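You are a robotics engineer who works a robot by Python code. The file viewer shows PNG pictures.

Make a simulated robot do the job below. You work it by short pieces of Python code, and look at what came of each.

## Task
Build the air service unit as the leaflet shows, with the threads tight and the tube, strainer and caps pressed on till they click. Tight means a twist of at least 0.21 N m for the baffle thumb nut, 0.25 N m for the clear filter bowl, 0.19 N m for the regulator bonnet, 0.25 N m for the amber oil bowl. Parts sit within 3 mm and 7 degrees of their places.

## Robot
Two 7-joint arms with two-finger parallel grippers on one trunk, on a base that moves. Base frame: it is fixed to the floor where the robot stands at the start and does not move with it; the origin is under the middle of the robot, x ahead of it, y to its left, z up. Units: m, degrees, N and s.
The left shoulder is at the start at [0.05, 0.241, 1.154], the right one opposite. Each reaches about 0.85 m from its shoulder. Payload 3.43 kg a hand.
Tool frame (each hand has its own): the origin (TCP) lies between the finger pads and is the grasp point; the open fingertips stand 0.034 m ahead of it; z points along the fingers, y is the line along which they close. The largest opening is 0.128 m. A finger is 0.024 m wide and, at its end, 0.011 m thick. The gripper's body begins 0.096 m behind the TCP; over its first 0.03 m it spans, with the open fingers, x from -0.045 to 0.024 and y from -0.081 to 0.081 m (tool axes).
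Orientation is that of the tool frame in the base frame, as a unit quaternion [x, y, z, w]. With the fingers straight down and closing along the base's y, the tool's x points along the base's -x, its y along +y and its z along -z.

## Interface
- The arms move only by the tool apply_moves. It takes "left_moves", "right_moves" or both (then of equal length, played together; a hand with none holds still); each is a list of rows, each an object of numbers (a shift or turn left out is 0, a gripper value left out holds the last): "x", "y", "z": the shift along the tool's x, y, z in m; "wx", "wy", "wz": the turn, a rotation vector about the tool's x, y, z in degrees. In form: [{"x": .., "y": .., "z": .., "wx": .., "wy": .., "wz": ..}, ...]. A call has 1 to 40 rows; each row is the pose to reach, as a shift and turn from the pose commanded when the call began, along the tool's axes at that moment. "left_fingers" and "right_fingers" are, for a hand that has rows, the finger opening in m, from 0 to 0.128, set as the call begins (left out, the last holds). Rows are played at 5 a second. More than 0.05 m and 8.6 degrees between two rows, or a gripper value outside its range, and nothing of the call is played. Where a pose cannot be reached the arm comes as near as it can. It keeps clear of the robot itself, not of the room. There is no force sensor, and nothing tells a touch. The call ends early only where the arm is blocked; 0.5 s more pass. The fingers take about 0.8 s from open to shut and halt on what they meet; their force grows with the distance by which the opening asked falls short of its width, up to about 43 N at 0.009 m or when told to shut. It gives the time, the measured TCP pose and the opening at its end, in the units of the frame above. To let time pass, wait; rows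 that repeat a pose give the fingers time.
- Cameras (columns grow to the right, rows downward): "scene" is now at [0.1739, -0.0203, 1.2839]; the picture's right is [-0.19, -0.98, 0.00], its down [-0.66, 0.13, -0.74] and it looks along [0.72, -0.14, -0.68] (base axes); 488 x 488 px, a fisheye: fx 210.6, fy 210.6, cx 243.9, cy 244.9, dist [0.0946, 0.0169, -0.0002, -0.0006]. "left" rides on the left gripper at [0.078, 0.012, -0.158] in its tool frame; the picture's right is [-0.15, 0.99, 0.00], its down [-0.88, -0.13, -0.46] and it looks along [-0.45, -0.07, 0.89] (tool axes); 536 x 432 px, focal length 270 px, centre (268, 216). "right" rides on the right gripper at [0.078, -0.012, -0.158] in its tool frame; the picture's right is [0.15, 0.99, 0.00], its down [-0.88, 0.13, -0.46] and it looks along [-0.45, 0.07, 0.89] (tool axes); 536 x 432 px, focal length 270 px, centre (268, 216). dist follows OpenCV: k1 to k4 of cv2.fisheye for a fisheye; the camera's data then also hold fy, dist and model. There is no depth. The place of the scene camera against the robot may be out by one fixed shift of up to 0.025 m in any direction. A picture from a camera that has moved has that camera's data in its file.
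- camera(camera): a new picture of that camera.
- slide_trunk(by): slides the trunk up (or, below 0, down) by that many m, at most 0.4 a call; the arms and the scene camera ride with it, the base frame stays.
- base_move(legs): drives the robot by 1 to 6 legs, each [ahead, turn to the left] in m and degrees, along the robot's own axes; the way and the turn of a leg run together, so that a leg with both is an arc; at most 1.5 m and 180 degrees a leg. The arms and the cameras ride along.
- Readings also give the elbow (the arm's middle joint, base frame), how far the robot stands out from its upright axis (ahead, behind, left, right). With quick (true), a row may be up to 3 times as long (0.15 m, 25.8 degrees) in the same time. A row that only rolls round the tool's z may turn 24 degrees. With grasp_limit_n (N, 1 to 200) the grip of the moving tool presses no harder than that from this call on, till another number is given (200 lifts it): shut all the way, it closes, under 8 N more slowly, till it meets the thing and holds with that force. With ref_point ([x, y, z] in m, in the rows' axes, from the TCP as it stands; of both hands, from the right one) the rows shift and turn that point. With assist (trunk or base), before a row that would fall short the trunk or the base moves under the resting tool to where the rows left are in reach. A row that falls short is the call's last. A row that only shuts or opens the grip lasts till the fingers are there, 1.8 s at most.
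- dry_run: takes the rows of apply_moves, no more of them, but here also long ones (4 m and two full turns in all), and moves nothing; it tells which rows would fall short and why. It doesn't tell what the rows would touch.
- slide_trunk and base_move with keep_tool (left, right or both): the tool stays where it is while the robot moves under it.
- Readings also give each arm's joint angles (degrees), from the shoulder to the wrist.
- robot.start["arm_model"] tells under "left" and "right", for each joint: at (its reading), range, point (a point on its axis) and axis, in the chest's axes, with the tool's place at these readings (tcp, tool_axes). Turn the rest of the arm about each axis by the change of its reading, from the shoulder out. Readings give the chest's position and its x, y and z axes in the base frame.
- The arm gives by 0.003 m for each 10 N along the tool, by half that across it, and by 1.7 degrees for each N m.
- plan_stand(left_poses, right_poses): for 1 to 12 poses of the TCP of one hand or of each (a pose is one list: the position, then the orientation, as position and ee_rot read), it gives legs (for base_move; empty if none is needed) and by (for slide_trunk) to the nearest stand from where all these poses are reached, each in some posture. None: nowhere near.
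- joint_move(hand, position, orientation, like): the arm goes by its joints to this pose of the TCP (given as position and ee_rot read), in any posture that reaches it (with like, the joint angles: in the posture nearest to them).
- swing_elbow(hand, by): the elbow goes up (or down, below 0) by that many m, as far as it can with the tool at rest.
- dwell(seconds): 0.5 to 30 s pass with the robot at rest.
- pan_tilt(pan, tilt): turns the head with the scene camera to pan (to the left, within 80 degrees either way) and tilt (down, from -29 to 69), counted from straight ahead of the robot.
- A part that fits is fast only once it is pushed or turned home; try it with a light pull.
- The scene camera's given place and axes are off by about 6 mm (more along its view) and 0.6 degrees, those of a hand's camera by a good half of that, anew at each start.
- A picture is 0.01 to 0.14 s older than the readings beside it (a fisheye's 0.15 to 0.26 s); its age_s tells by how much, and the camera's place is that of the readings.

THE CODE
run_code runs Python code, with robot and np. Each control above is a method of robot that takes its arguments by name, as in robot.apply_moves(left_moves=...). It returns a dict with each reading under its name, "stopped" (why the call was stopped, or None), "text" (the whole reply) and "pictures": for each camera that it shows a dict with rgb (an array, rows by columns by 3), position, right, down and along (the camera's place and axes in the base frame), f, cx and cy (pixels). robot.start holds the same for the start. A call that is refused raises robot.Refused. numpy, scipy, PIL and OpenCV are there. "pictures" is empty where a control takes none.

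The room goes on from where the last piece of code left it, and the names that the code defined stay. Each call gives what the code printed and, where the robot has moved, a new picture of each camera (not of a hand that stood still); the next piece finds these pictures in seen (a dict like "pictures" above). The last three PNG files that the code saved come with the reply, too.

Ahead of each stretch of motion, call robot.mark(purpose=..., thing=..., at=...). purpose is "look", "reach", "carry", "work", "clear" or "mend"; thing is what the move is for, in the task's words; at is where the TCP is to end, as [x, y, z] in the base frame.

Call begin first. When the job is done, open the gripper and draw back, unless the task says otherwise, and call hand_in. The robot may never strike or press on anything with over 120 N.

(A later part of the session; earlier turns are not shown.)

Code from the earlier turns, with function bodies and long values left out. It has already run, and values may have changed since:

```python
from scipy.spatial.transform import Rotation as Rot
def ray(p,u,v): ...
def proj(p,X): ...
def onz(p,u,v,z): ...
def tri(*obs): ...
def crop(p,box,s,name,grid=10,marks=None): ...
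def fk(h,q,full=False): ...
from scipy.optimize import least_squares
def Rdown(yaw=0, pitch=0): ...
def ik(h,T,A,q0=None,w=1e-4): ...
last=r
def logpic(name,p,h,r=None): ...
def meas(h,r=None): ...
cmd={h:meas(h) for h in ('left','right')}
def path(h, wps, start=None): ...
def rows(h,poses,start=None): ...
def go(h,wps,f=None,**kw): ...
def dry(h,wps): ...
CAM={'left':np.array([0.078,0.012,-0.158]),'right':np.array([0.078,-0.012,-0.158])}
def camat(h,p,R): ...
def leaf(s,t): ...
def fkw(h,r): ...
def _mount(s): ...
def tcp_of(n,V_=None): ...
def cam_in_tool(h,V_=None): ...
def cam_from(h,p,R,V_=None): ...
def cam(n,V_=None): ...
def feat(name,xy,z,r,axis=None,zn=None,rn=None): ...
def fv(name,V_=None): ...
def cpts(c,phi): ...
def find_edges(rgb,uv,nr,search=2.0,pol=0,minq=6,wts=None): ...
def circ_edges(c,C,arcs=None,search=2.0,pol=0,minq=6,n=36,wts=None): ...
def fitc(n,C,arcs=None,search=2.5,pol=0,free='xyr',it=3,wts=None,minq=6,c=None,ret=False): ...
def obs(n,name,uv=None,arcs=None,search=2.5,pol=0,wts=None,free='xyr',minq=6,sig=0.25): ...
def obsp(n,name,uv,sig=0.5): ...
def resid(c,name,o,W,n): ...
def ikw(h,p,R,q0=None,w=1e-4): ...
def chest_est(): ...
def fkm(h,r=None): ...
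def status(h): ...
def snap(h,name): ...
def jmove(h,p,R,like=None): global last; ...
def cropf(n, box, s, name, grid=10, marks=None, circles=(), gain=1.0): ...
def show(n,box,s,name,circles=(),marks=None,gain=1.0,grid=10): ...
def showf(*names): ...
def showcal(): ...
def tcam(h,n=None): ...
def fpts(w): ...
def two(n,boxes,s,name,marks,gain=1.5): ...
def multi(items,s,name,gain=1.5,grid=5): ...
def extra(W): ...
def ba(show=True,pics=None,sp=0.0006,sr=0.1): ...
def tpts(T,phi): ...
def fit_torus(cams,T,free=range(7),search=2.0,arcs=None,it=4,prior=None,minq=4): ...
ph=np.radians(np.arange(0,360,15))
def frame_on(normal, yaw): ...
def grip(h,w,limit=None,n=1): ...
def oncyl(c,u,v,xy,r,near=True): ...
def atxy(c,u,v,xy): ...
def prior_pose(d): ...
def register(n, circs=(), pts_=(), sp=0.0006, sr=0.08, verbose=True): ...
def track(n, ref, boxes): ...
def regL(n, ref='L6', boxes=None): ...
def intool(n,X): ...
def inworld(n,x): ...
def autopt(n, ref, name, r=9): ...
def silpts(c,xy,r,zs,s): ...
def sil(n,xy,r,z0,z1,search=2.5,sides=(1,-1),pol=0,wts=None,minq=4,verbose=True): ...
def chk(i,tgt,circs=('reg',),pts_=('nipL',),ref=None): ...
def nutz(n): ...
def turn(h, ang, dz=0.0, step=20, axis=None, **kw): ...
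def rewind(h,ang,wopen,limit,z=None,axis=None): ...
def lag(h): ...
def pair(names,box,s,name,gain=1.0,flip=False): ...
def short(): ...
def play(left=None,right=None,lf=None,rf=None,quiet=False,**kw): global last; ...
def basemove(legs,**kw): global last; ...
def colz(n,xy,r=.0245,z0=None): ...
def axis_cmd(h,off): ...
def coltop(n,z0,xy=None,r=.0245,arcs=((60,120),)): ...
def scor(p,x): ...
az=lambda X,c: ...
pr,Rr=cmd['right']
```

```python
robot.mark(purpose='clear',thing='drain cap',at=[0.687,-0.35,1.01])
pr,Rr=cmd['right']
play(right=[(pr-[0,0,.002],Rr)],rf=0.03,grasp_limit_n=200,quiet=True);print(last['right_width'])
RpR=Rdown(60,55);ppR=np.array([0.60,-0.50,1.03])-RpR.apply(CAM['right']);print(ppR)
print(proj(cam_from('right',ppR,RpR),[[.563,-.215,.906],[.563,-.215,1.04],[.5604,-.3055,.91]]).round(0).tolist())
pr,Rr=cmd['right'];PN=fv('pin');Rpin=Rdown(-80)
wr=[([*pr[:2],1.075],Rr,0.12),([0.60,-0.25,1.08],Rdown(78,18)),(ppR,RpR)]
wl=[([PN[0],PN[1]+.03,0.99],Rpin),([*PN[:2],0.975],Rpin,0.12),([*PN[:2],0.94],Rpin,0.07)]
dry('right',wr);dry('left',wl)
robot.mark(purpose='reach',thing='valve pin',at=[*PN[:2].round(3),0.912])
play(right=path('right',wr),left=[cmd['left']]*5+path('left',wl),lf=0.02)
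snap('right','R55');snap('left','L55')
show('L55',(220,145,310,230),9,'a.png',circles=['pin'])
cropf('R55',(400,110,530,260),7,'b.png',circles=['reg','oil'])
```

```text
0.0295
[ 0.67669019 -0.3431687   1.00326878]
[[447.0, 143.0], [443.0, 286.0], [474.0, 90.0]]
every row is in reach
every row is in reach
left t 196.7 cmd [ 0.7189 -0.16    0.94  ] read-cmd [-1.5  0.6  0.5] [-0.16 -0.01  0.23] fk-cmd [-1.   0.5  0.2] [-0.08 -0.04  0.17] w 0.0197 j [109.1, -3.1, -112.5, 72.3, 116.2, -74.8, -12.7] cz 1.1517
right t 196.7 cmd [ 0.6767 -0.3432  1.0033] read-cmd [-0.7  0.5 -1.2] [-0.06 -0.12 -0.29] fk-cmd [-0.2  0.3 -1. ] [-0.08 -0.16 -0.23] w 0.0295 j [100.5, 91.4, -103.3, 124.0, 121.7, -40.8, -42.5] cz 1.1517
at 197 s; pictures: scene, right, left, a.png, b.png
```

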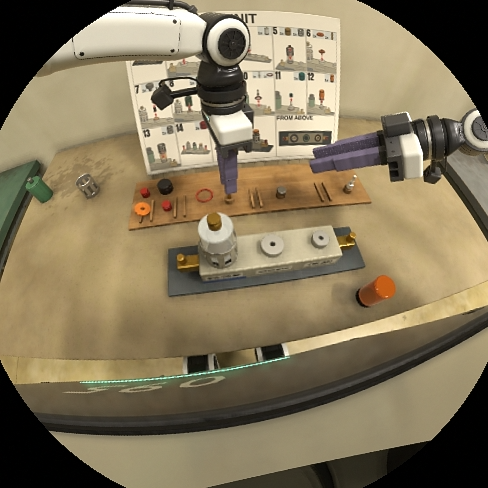

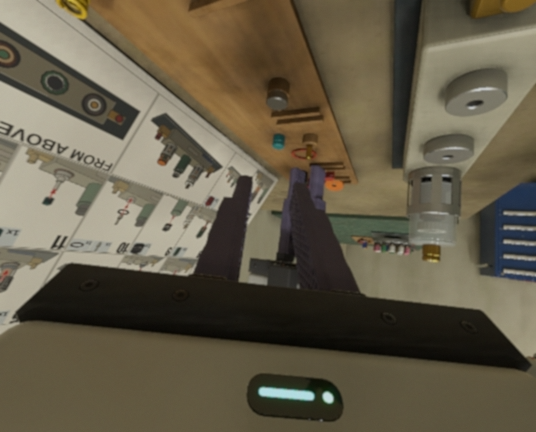

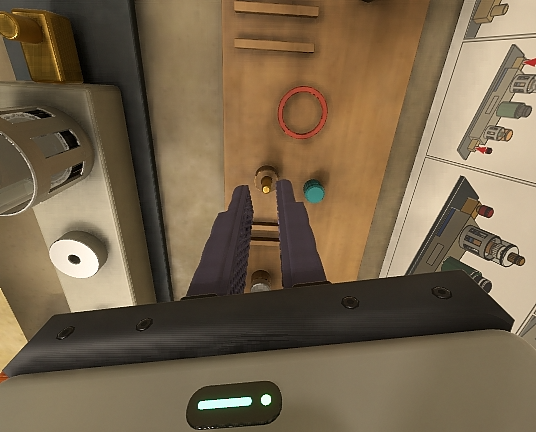

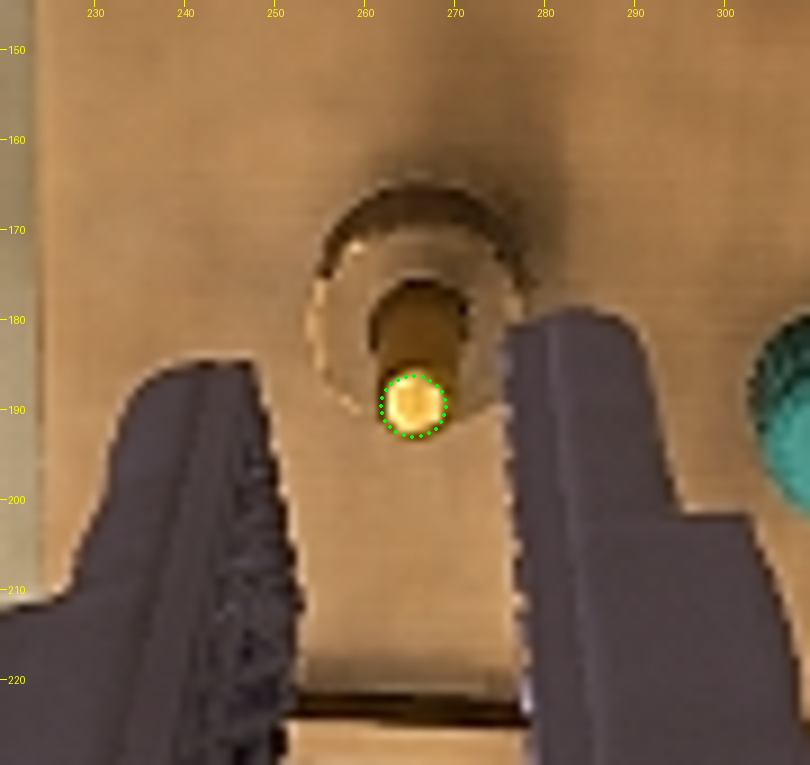

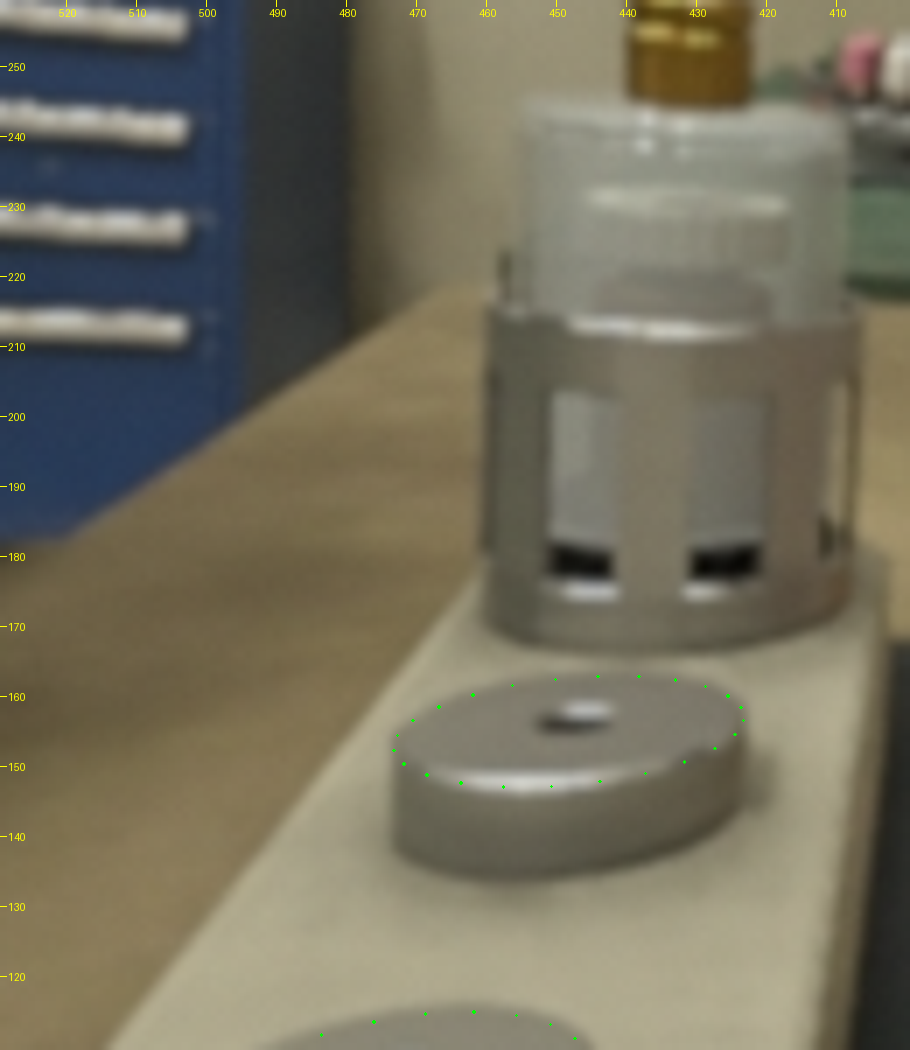

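```python
obsp('L55','pin',(265.3,189.6),.3);obs('L55','reg',pol=-1);obs('L55','regH',pol=1,search=1.5);obs('L55','strain',wts=(1,-1,-1),search=1.5)
obs('R55','oil',pol=0,search=1.5,arcs=[(20,160)],free='xz');obs('R55','reg',pol=0,search=1.5,arcs=[(20,160)],free='xz')
ba(False);showf('pin','reg','regH','strain')
print('holder top',oncyl(cam('L6'),215.5,136,fv('pin')[:2],.0105))
pt,Rt=tcp_of('L55');pl,Rl=cmd['left'];d=fv('pin')[:2]-pt[:2];print(d*1000);p1=pl[:2]+d*.8
go('left',[([*p1,0.925],Rl,0.04),([*p1,0.911],Rl,0.04)])
grip('left',0.0,12)
snap('left','L56')
RX=fv('reg')[:2];Rr_=Rdown(-80)
robot.mark(purpose='carry',thing='valve pin',at=[*RX.round(3),0.96])
go('left',[([*p1,0.935],Rl,0.05),([p1[0]-.01,p1[1]-.012,0.99],Rl,0.18),([RX[0]+.04,RX[1]-.003,1.01],Rr_),([*RX,1.005],Rr_,0.12),([*RX,0.977],Rr_,0.05)])
snap('left','L57');snap('right','R57')
show('L57',(225,145,305,225),10,'a.png',circles=['reg','regH'])
cropf('R57',(405,125,490,215),10,'b.png',circles=['reg'],gain=1.3)
```

```text
L55 reg [ 562.2 -215.5  918.4   19.4] d [-0.7 -0.2  0.  -0.1] n 36 rms 0.18
L55 regH [ 562.1 -215.4  918.4    4.8] d [-0.8 -0.   0.   0.5] n 36 rms 0.12
L55 strain [ 763.  -169.8  874.9    7.9] d [ 0.1 -0.1  0.  -0.6] n 30 rms 0.31
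R55 oil [ 560.7 -305.6  919.2   15.5] d [0.3 0.  0.8 0. ] n 15 rms 0.13
R55 reg [ 562.9 -215.4  919.1   19.5] d [-0.   0.   0.7  0. ] n 12 rms 0.09
pin [ 718.9 -159.9  891.3    3. ] sd [0.3, 0.3, 0.6, 0.0]
reg [ 562.9 -215.3  918.8   19.5] sd [0.2, 0.2, 0.4, 0.0]
regH [ 562.9 -215.3  918.8    4.4] sd [0.2, 0.2, 0.4, 0.1]
strain [ 763.  -169.7  875.2    8.2] sd [0.3, 0.3, 0.5, 0.1]
holder top [ 0.71592087 -0.14986131  0.87142388]
[ 1.06754595 -0.17307325]
left t 198.2 cmd [ 0.7198 -0.1601  0.911 ] read-cmd [ 0.7 -1.  -0.9] [-0.16 -0.01  0.23] fk-cmd [ 0.2 -0.9 -0.2] [-0.12 -0.04  0.2 ] w 0.0197 j [105.8, -3.8, -113.7, 71.6, 113.8, -72.6, -12.3] cz 1.1517
left t 199.6 cmd [ 0.7198 -0.1601  0.911 ] read-cmd [ 0.7 -1.  -1. ] [-0.16 -0.01  0.23] fk-cmd [ 0.2 -0.9 -0.2] [-0.12 -0.04  0.2 ] w 0.0074 j [105.8, -3.8, -113.7, 71.6, 113.8, -72.6, -12.3] cz 1.1517
left t 202.7 cmd [ 0.5629 -0.2153  0.977 ] read-cmd [-1.1 -1.4  2.6] [-0.16 -0.01  0.23] fk-cmd [-0.4 -1.1  1.6] [-0.15 -0.08  0.16] w 0.0074 j [121.1, -8.8, -104.9, 94.0, 121.1, -70.5, 12.5] cz 1.1517
at 203 s; pictures: scene, left, a.png, b.png
```

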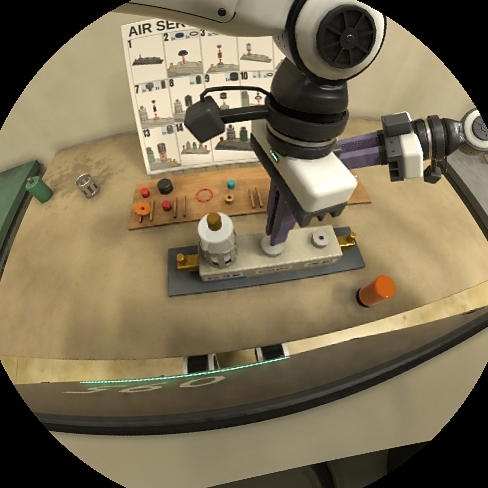

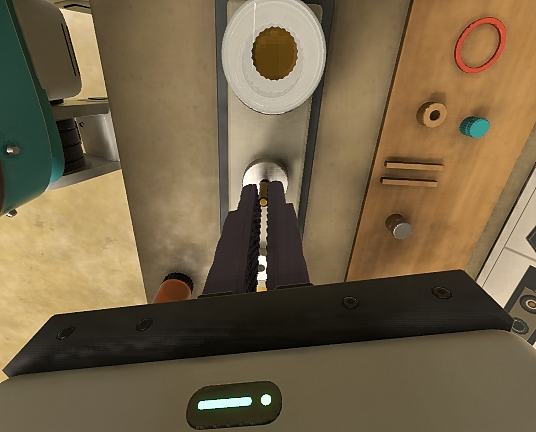

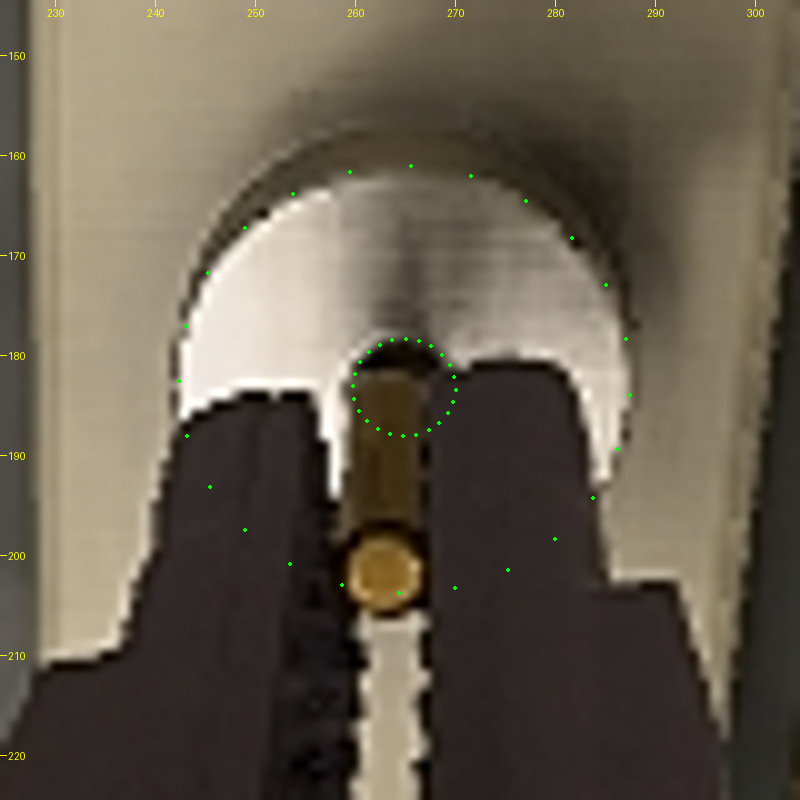

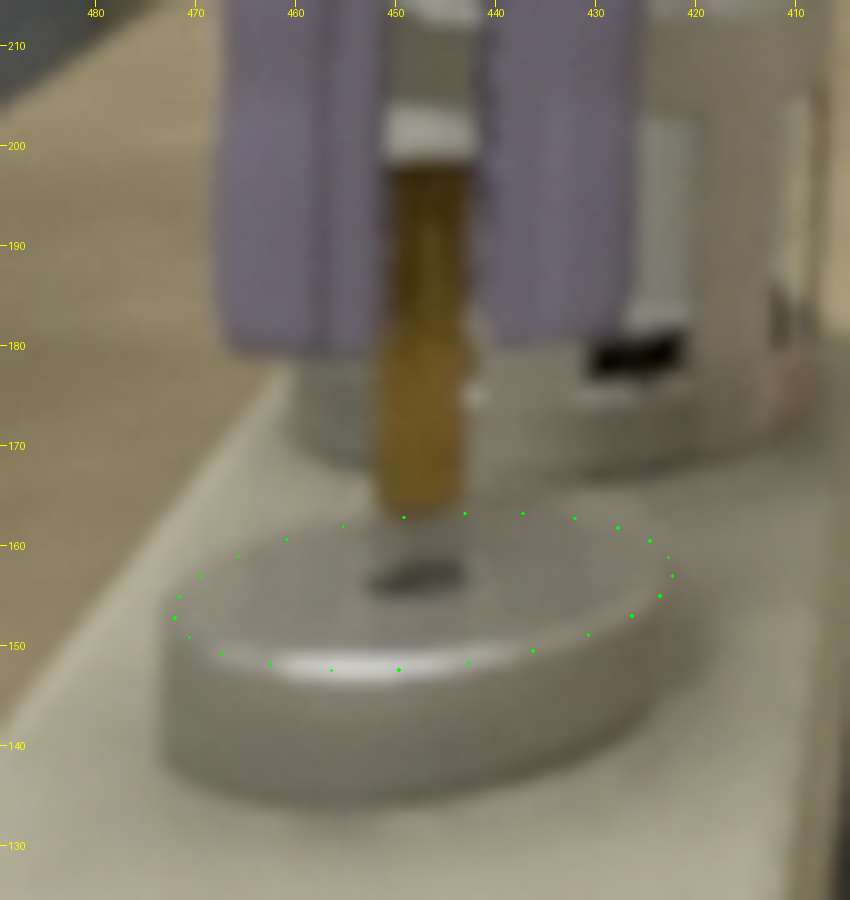

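```python
register('L57',[('reg',dict(arcs=[(20,180)])),('strain',dict(pol=0,wts=(1,-1,-1))),('seat',dict(pol=0))])
register('R57',[('reg',dict(pol=0,arcs=[(20,160)],search=1.5)),('oil',dict(pol=0,arcs=[(20,160)],search=1.5))],[('reg',(447.8,156.8))])
pt,Rt=tcp_of('L57');print(pt*1000)
top,e=tri((cam('L57'),262.8,201.5),(cam('R57'),446.6,198.4));print('top',top*1000,e)
zb=oncyl(cam('R57'),447.8,162.7,RX,.0035)[2];print('bottom z',zb)
sil('R57',RX,.0035,.929,.938,wts=(-1,0,2));sil('L57',top[:2],.0035,.929,.94,sides=(1,),search=1.5);sil('L57',top[:2],.0035,.929,.94,sides=(-1,),search=1.5)
Cb=fitc('L57',[*top[:2],zb,.0035],arcs=[(50,150)],pol=-1,search=1.5,free='xy',minq=3);print(Cb*1000,RX*1000)
show('L57',(250,170,280,212),20,'a.png',circles=['regH',Cb,[*top,.0035]],gain=1.8,grid=5)
```

```text
L57 reg [-0.06  0.38  0.01] [ 0.13 -0.01 -0.07] [('reg', 17, 0.23), ('strain', 36, 0.39), ('seat', 31, 0.29)]
R57 reg [ 0.59 -0.15 -0.46] [-0.01 -0.02 -0.05] [('reg', 7, 0.38), ('oil', 15, 0.11), ('reg', 2, 0.65)]
[ 562.17893332 -216.20185411  978.78607363]
top [ 561.8 -214.2  959. ] [0.0002, 0.0002]
bottom z 0.9262522531815058
R57 sil [ 562.18 -215.4 ] r 3.48 across [-0.99 -0.12]
L57 sil [ 560.65 -214.19] r 3.5 across [ 1.   -0.01]
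L57 sil [ 561.74 -214.2 ] r 3.5 across [ 1.   -0.01]
[ 561.70290639 -213.88896627  926.25225318    3.5       ] [ 562.87261342 -215.31298474]
at 203 s; pictures: a.png
```

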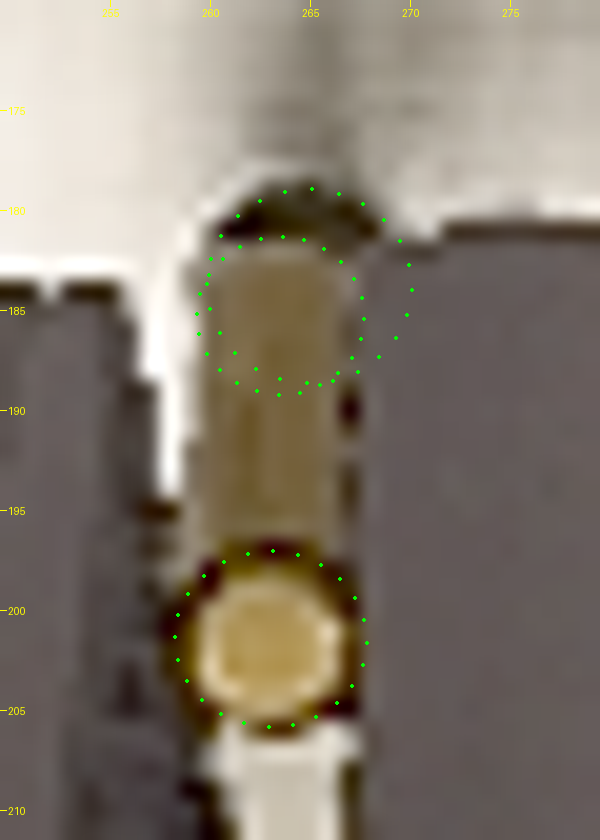

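```python
heldL=intool('L57',[.5619,-.2141,.9263])
REGL=[('reg',dict(arcs=[(20,180)])),('strain',dict(pol=0,wts=(1,-1,-1))),('seat',dict(pol=0))]
pl,Rl=cmd['left']
go('left',[(pl+[.0009,-.0011,-.0055],Rl,0.01)])
snap('left','L58');snap('right','R58');register('L58',REGL)
print('off',(inworld('L58',heldL)-fv('reg')[:3])*1000)
show('L58',(245,165,285,212),16,'a.png',circles=['regH'],gain=1.8,grid=5)
cropf('R58',(415,135,480,205),10,'b.png',gain=1.3)
```

```text
left t 204.1 cmd [ 0.5638 -0.2164  0.9715] read-cmd [-0.3 -0.6  0.7] [-0.16 -0.01  0.14] fk-cmd [ 0.1 -0.6  1.2] [-0.11 -0.05  0.12] w 0.0074 j [120.4, -9.1, -105.4, 93.8, 120.5, -70.1, 12.5] cz 1.1517
L58 reg [-1.19 -0.66  0.11] [ 0.25 -0.   -0.02] [('reg', 17, 0.31), ('strain', 36, 0.43), ('seat', 34, 0.48)]
off [-0.54239174 -0.2496332   1.36221123]
at 204 s; pictures: scene, left, a.png, b.png
```

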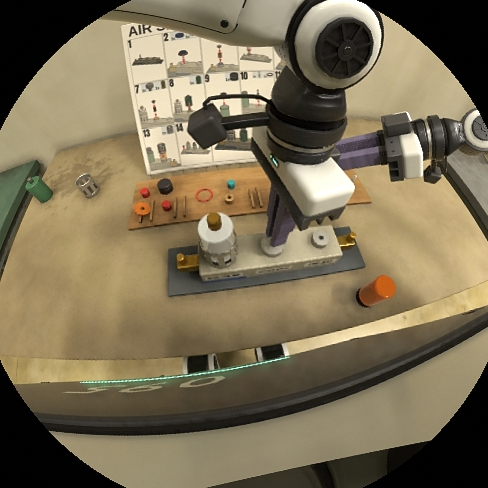

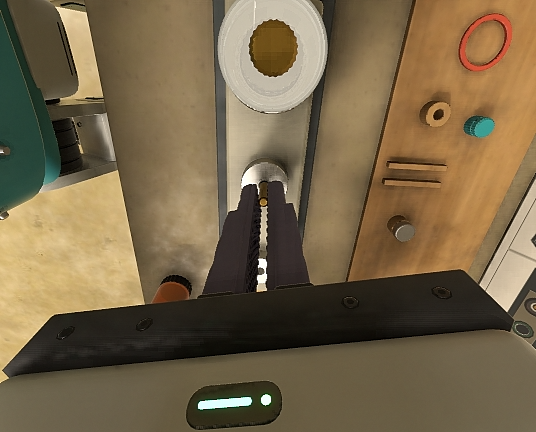

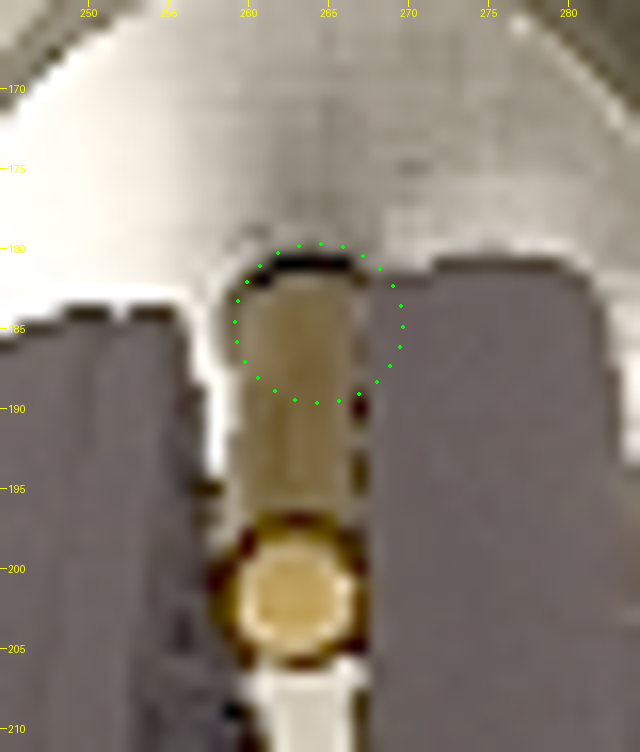

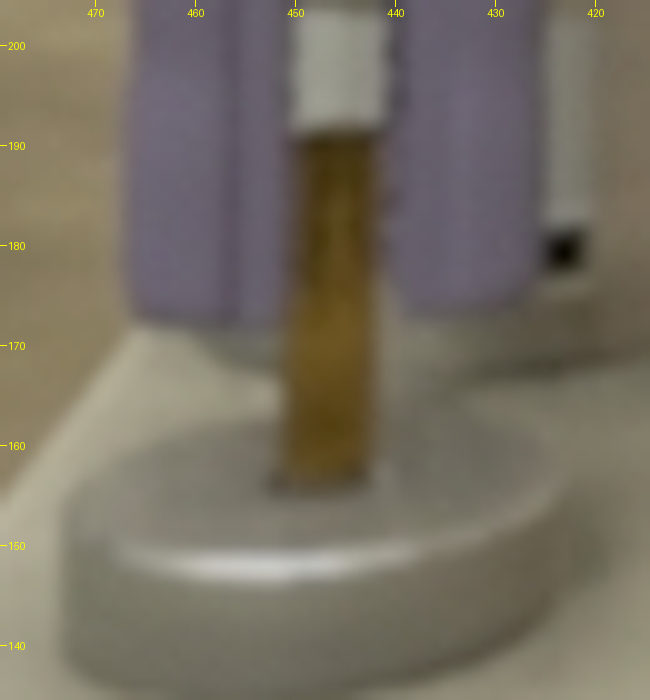

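```python
pl,Rl=cmd['left']
go('left',[(pl+[0,0,-.0135],Rl,0.015)])
snap('left','L59');snap('right','R59')
pair(['R58','R59'],(415,135,480,205),10,'b.png',gain=1.3,flip=True)
```

```text
left t 205.6 cmd [ 0.5638 -0.2164  0.958 ] read-cmd [0.3 0.1 0.1] [-0.16 -0.01  0.14] fk-cmd [ 0.  -0.2  0.5] [-0.16 -0.09  0.14] w 0.0074 j [119.1, -9.5, -106.6, 94.4, 119.0, -68.6, 13.3] cz 1.1517
at 206 s; pictures: scene, left, b.png
```

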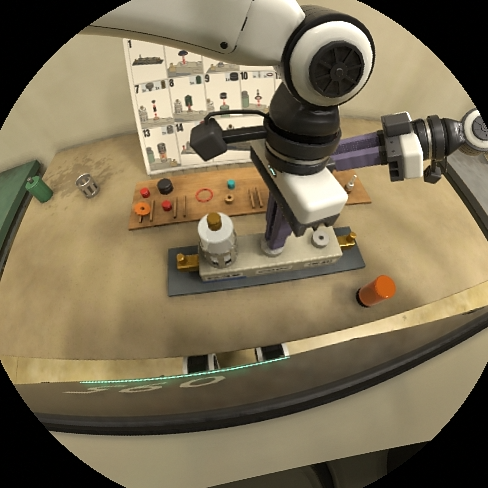

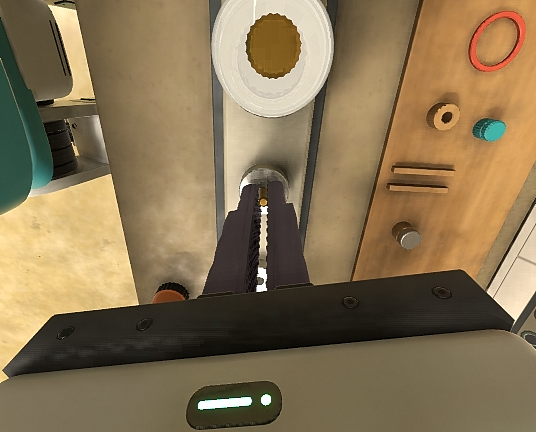

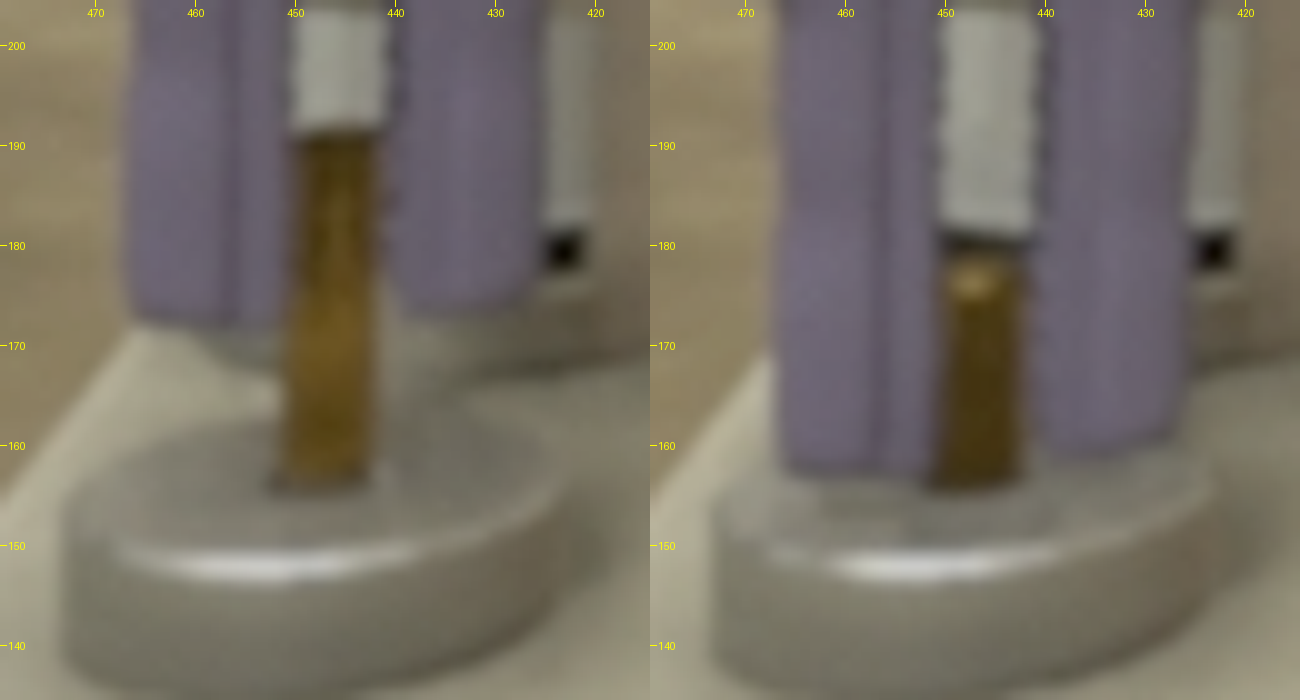

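```python
pl,Rl=cmd['left']
go('left',[(pl+[0,0,-.0022],Rl,0.01)])
robot.mark(purpose='clear',thing='valve pin',at=[*RX.round(3),1.0])
grip('left',0.02,200)
snap('right','R60')
DI=fv('dia');pl,Rl=cmd['left'];Rd=Rdown(-80)
robot.mark(purpose='reach',thing='diaphragm',at=[*DI[:2].round(3),0.9])
go('left',[([*pl[:2],1.0],Rl,0.1),([0.64,-0.19,1.02],Rl),([DI[0]-.005,DI[1]-.03,0.985],Rd),([*DI[:2],0.965],Rd,0.12),([*DI[:2],0.925],Rd,0.07)])
snap('left','L61');snap('right','R61')
show('L61',(210,130,320,235),9,'a.png',circles=['dia'])
pair(['R60','R61'],(415,135,480,205),10,'b.png',gain=1.3,flip=True)
cropf('L50',(255,0,345,45),12,'c.png')
```

```text
left t 206.2 cmd [ 0.5638 -0.2164  0.9558] read-cmd [0.6 0.2 2.2] [-0.25  0.06  0.14] fk-cmd [-0.1 -0.2  3.3] [-0.22  0.1   0.06] w 0.0074 j [119.5, -9.7, -107.3, 94.4, 119.7, -67.8, 12.8] cz 1.1544
left t 207.1 cmd [ 0.5638 -0.2164  0.9558] read-cmd [1.  0.9 0.3] [0.32 0.03 0.23] fk-cmd [0.4 0.4 1.2] [0.24 0.07 0.1 ] w 0.0204 j [119.3, -10.0, -107.5, 94.1, 119.6, -68.1, 12.8] cz 1.1542
left t 210.5 cmd [0.7277 0.0438 0.925 ] read-cmd [0.6 0.1 0.2] [0.16 0.01 0.14] fk-cmd [-0.5  0.1  0.6] [0.14 0.01 0.08] w 0.0204 j [111.3, 29.3, -118.0, 94.5, 107.9, -72.4, -23.0] cz 1.1547
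at 211 s; pictures: scene, left, a.png, b.png, c.png
```

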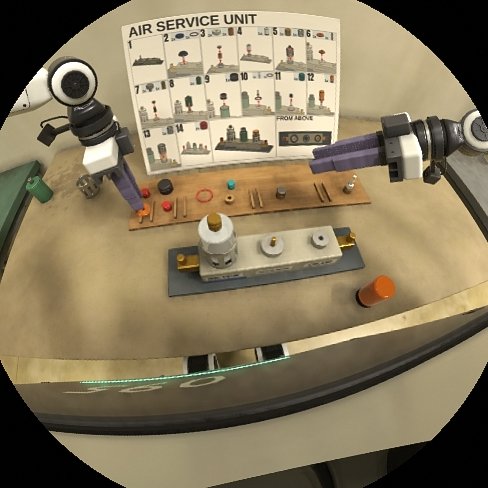

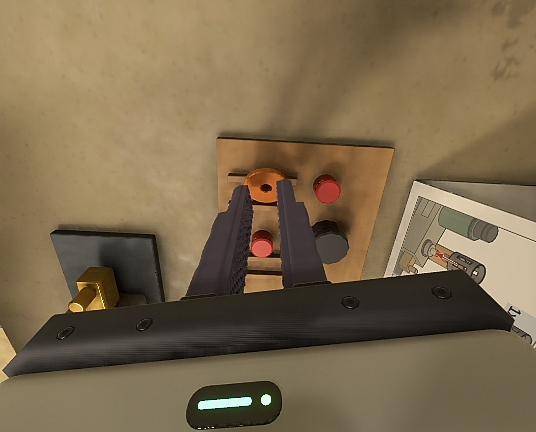

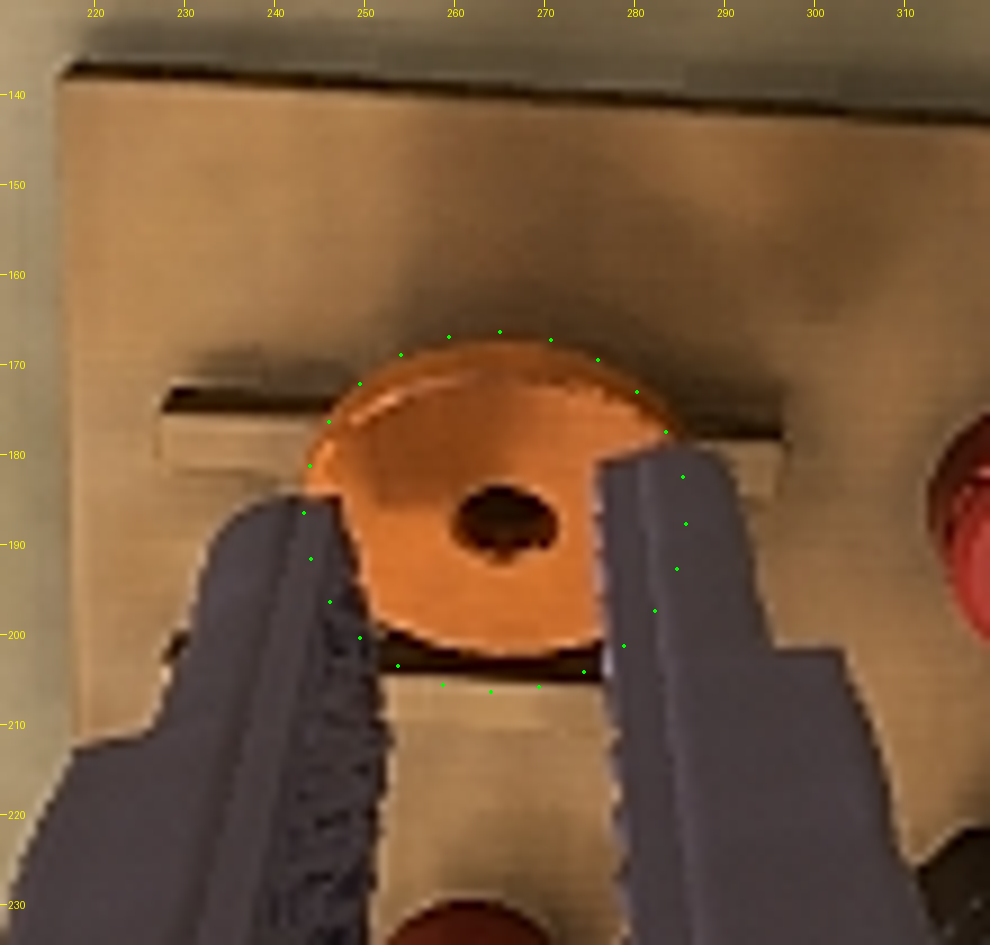

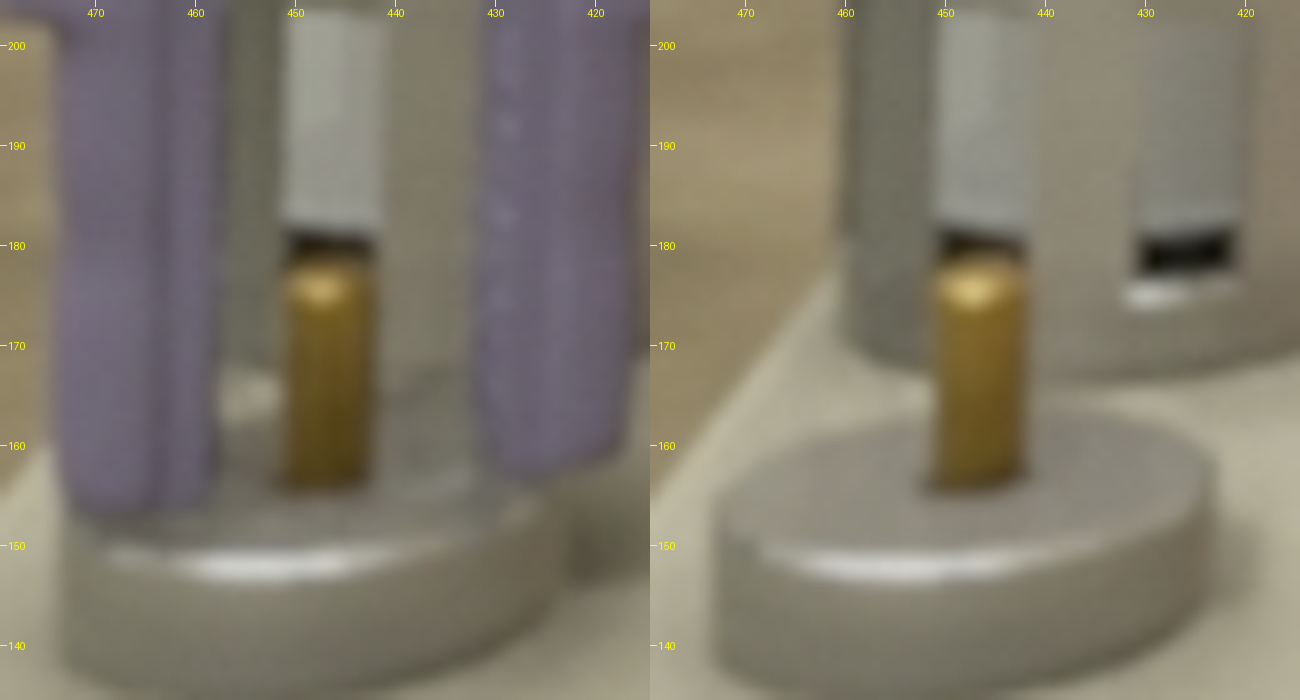

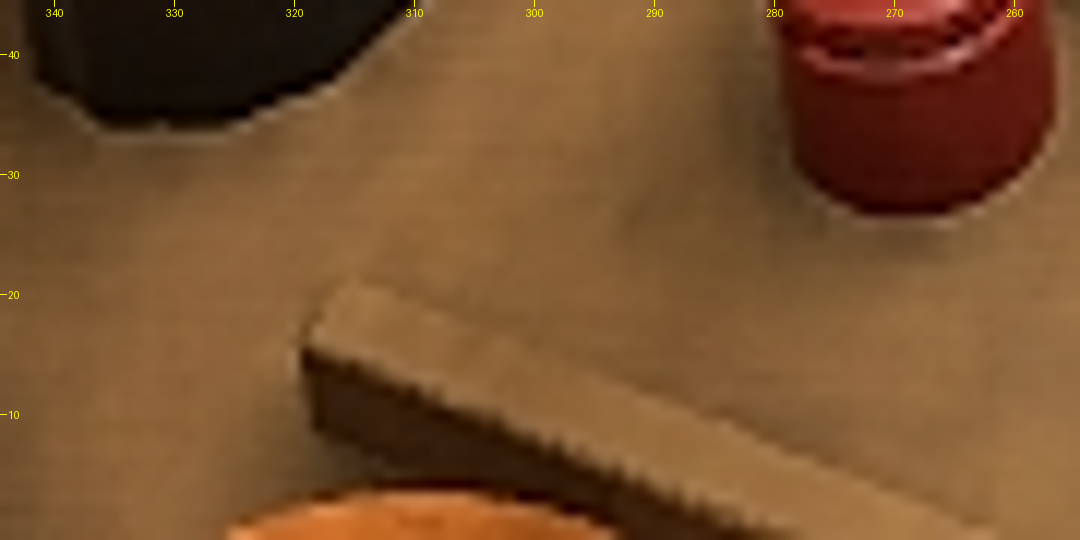

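```python
def fit_disc(items,T,it=4,free=range(6)):
    # items: (picture, arcs, radius or None, edge kwargs)
    T=np.array(T,float);free=list(free);sc=np.array([1e3,1e3,1e3,50,50,1e3])
    P3=lambda U,phi,r:tpts(np.r_[U[:5],U[5] if r is None else r],phi)
    for k in range(it):
        D=[]
        for n,arcs,r,kw in items:
            c=cam(n);phi=np.radians(np.concatenate([np.arange(x,y+.1,10) for x,y in arcs]))
            uv=proj(c,P3(T,phi,r));t=proj(c,P3(T,phi+.01,r))-proj(c,P3(T,phi-.01,r));nr=np.stack([t[:,1],-t[:,0]],1);nr/=np.linalg.norm(nr,axis=1)[:,None]
            nr*=np.sign(((uv-proj(c,T[:3]))*nr).sum(1))[:,None]
            e,ok=find_edges(c['rgb'],uv,nr,2.5 if k<2 else 1.25,**kw);D.append((c,phi[ok],e[ok],nr[ok],r))
        def f(x):
            U=T.copy();U[free]=x/sc[free];return np.concatenate([((proj(c,P3(U,phi,r))-e)*nr).sum(1) for c,phi,e,nr,r in D if len(phi)>1])
        s=least_squares(f,T[free]*sc[free],loss='cauchy',f_scale=0.35);T[free]=s.x/sc[free]
    print('disc',(T[:3]*1000).round(1),'tilt',np.degrees(T[3:5]).round(1),'r',round(T[5]*1000,2),len(s.fun),np.median(np.abs(s.fun)).round(2));return T
OR=dict(wts=(-1,0,0.5),minq=4)
register('L61',[('cap2',dict(pol=0,wts=(-1,1,0),arcs=[(200,340)]))],[],verbose=True) if 0 else None
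print(tri((cam('L61'),265.3,187.3),(cam('L3'),309.6,15.7),(cam('L1'),343.7,162.5)))
Td=fit_disc([('L61',[(40,140),(245,300)],None,OR),('L3',[(0,350)],None,OR),('L1',[(60,340)],None,OR),('L49',[(0,350)],None,OR),('R45',[(0,350)],None,OR)][:4],[.7278,.0436,.8695,np.radians(22),0,.0175])
show('L61',(230,155,305,215),12,'a.png',marks=list(proj(cam('L61'),tpts(Td,ph))))
cropf('L3',(270,0,350,45),12,'b.png',marks=list(proj(cam('L3'),tpts(Td,ph))))
show('L49',(460,140,530,205),12,'c.png',marks=list(proj(cam('L49'),tpts(Td,ph))))
```

```text
(array([0.728 , 0.0437, 0.8706]), [0.0004, 0.0002, 0.0003])
disc [728.   43.9 870.8] tilt [23.9 -1.2] r 18.66 107 0.19
at 211 s; pictures: a.png, b.png, c.png
```

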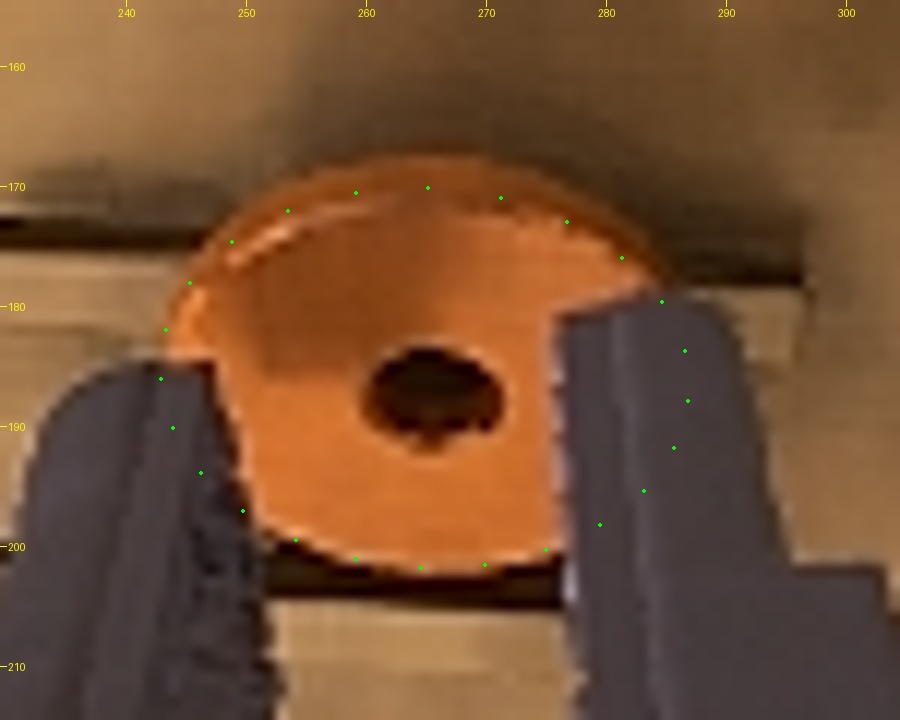

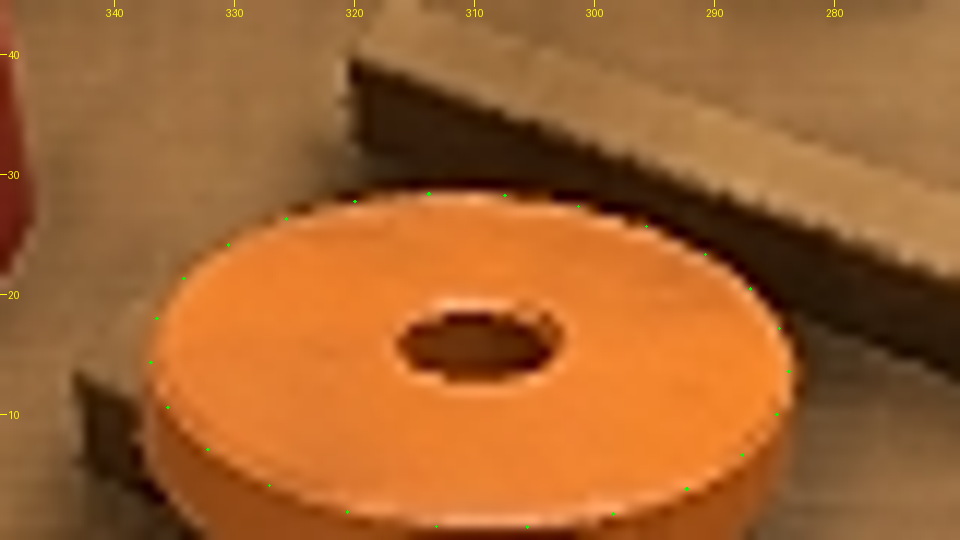

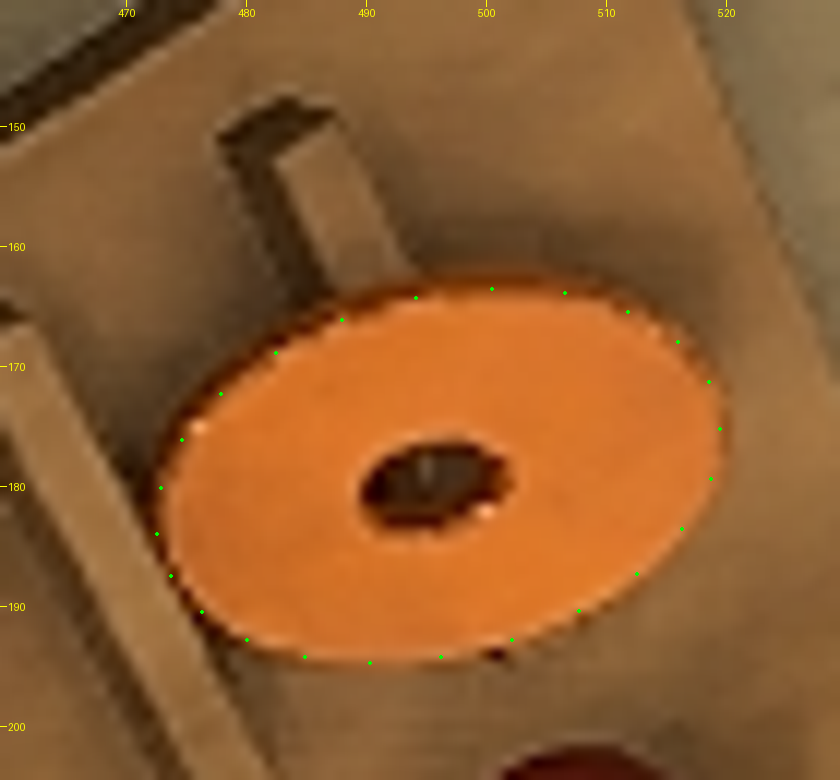

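```python
nd=Rot.from_rotvec([Td[3],Td[4],0]).apply([0,0,1]);Rg=frame_on(nd,-88);pg=Td[:3]+nd*(0.034-0.0045)
wl=[(pg+nd*0.028,Rg,0.1,30),(pg+nd*0.014,Rg,0.04)]
dry('left',wl);go('left',wl,f=0.047)
snap('left','L62')
T2=fit_disc([('L62',[(0,350)],None,OR)],Td,free=[0,1,5]);print(intool('L62',T2[:3])*1000)
show('L62',(215,145,315,230),10,'a.png',marks=list(proj(cam('L62'),tpts(T2,ph))))
```

```text
every row is in reach
left t 212.6 cmd [0.7271 0.0262 0.9105] read-cmd [ 1.2 -2.3  0.5] [ 0.02 -0.41  0.15] fk-cmd [ 0.6 -1.4 -0.6] [-0.04 -0.27  0.05] w 0.0471 j [110.9, 8.2, -123.7, 85.4, 104.2, -84.7, -20.8] cz 1.1517
disc [728.1  43.6 870.8] tilt [23.9 -1.2] r 18.62 36 0.13
[ 1.1659958  -0.78388477 44.25124208]
at 213 s; pictures: scene, left, a.png
```

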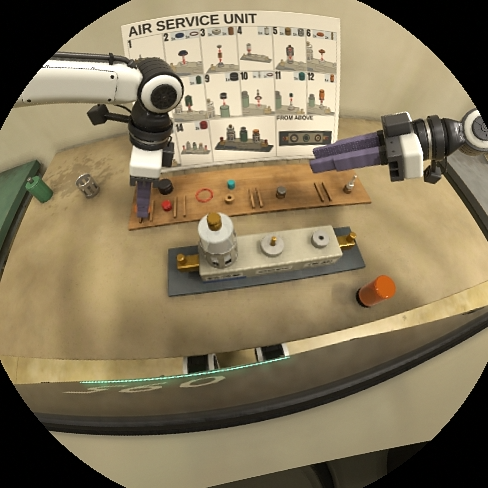

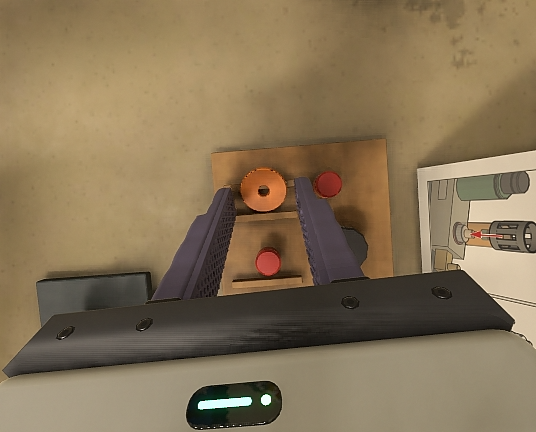

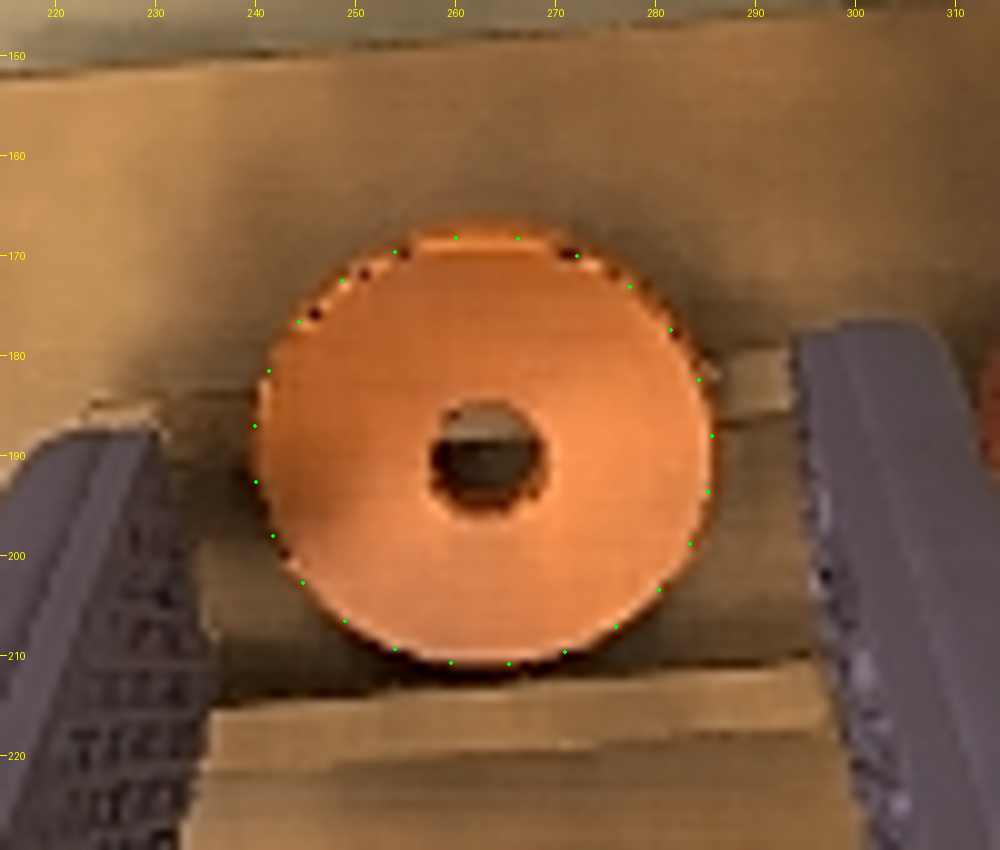

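```python
pl,Rl=cmd['left'];pg=pl+Rl.apply([.0009,-.0007,.0146])
go('left',[(pg,Rl,0.03)])
grip('left',0.0,12)
snap('left','L63')
Rr_=Rdown(-84)
robot.mark(purpose='carry',thing='diaphragm',at=[*RX.round(3),0.955])
go('left',[(pg+nd*0.02,Rl,0.06),([0.71,-0.03,0.98],Rdown(-86,-8),0.2),([0.655,-0.185,1.01],Rr_),([*RX,1.01],Rr_,0.15),([RX[0]+.0003,RX[1]+.0003,0.9795],Rr_,0.05)])
snap('left','L64');snap('right','R64')
show('L64',(225,145,305,225),10,'a.png',circles=['reg'])
cropf('R64',(405,135,490,215),10,'b.png',gain=1.3)
```

```text
left t 213.4 cmd [0.7267 0.0329 0.8975] read-cmd [ 1.  -1.2  0.6] [ 0.02 -0.41  0.15] fk-cmd [ 0.9 -0.1  0.2] [-0.07 -0.3   0.13] w 0.0474 j [109.8, 9.2, -124.5, 86.2, 102.8, -83.5, -20.4] cz 1.1517
left t 214.6 cmd [0.7267 0.0329 0.8975] read-cmd [ 1.  -1.2  0.5] [ 0.   -0.23  0.1 ] fk-cmd [ 1.4 -0.   0.4] [-0.08 -0.31  0.12] w 0.0374 j [109.8, 9.2, -124.5, 86.1, 102.8, -83.5, -20.5] cz 1.1517
left t 218.1 cmd [ 0.5632 -0.215   0.9795] read-cmd [-2.   1.4 -1. ] [ 0.01 -0.16  0.08] fk-cmd [-1.4  1.2 -1.7] [ 0.   -0.09  0.16] w 0.0374 j [120.1, -8.2, -104.1, 94.6, 119.8, -71.4, 9.3] cz 1.1518
at 218 s; pictures: scene, left, a.png, b.png
```

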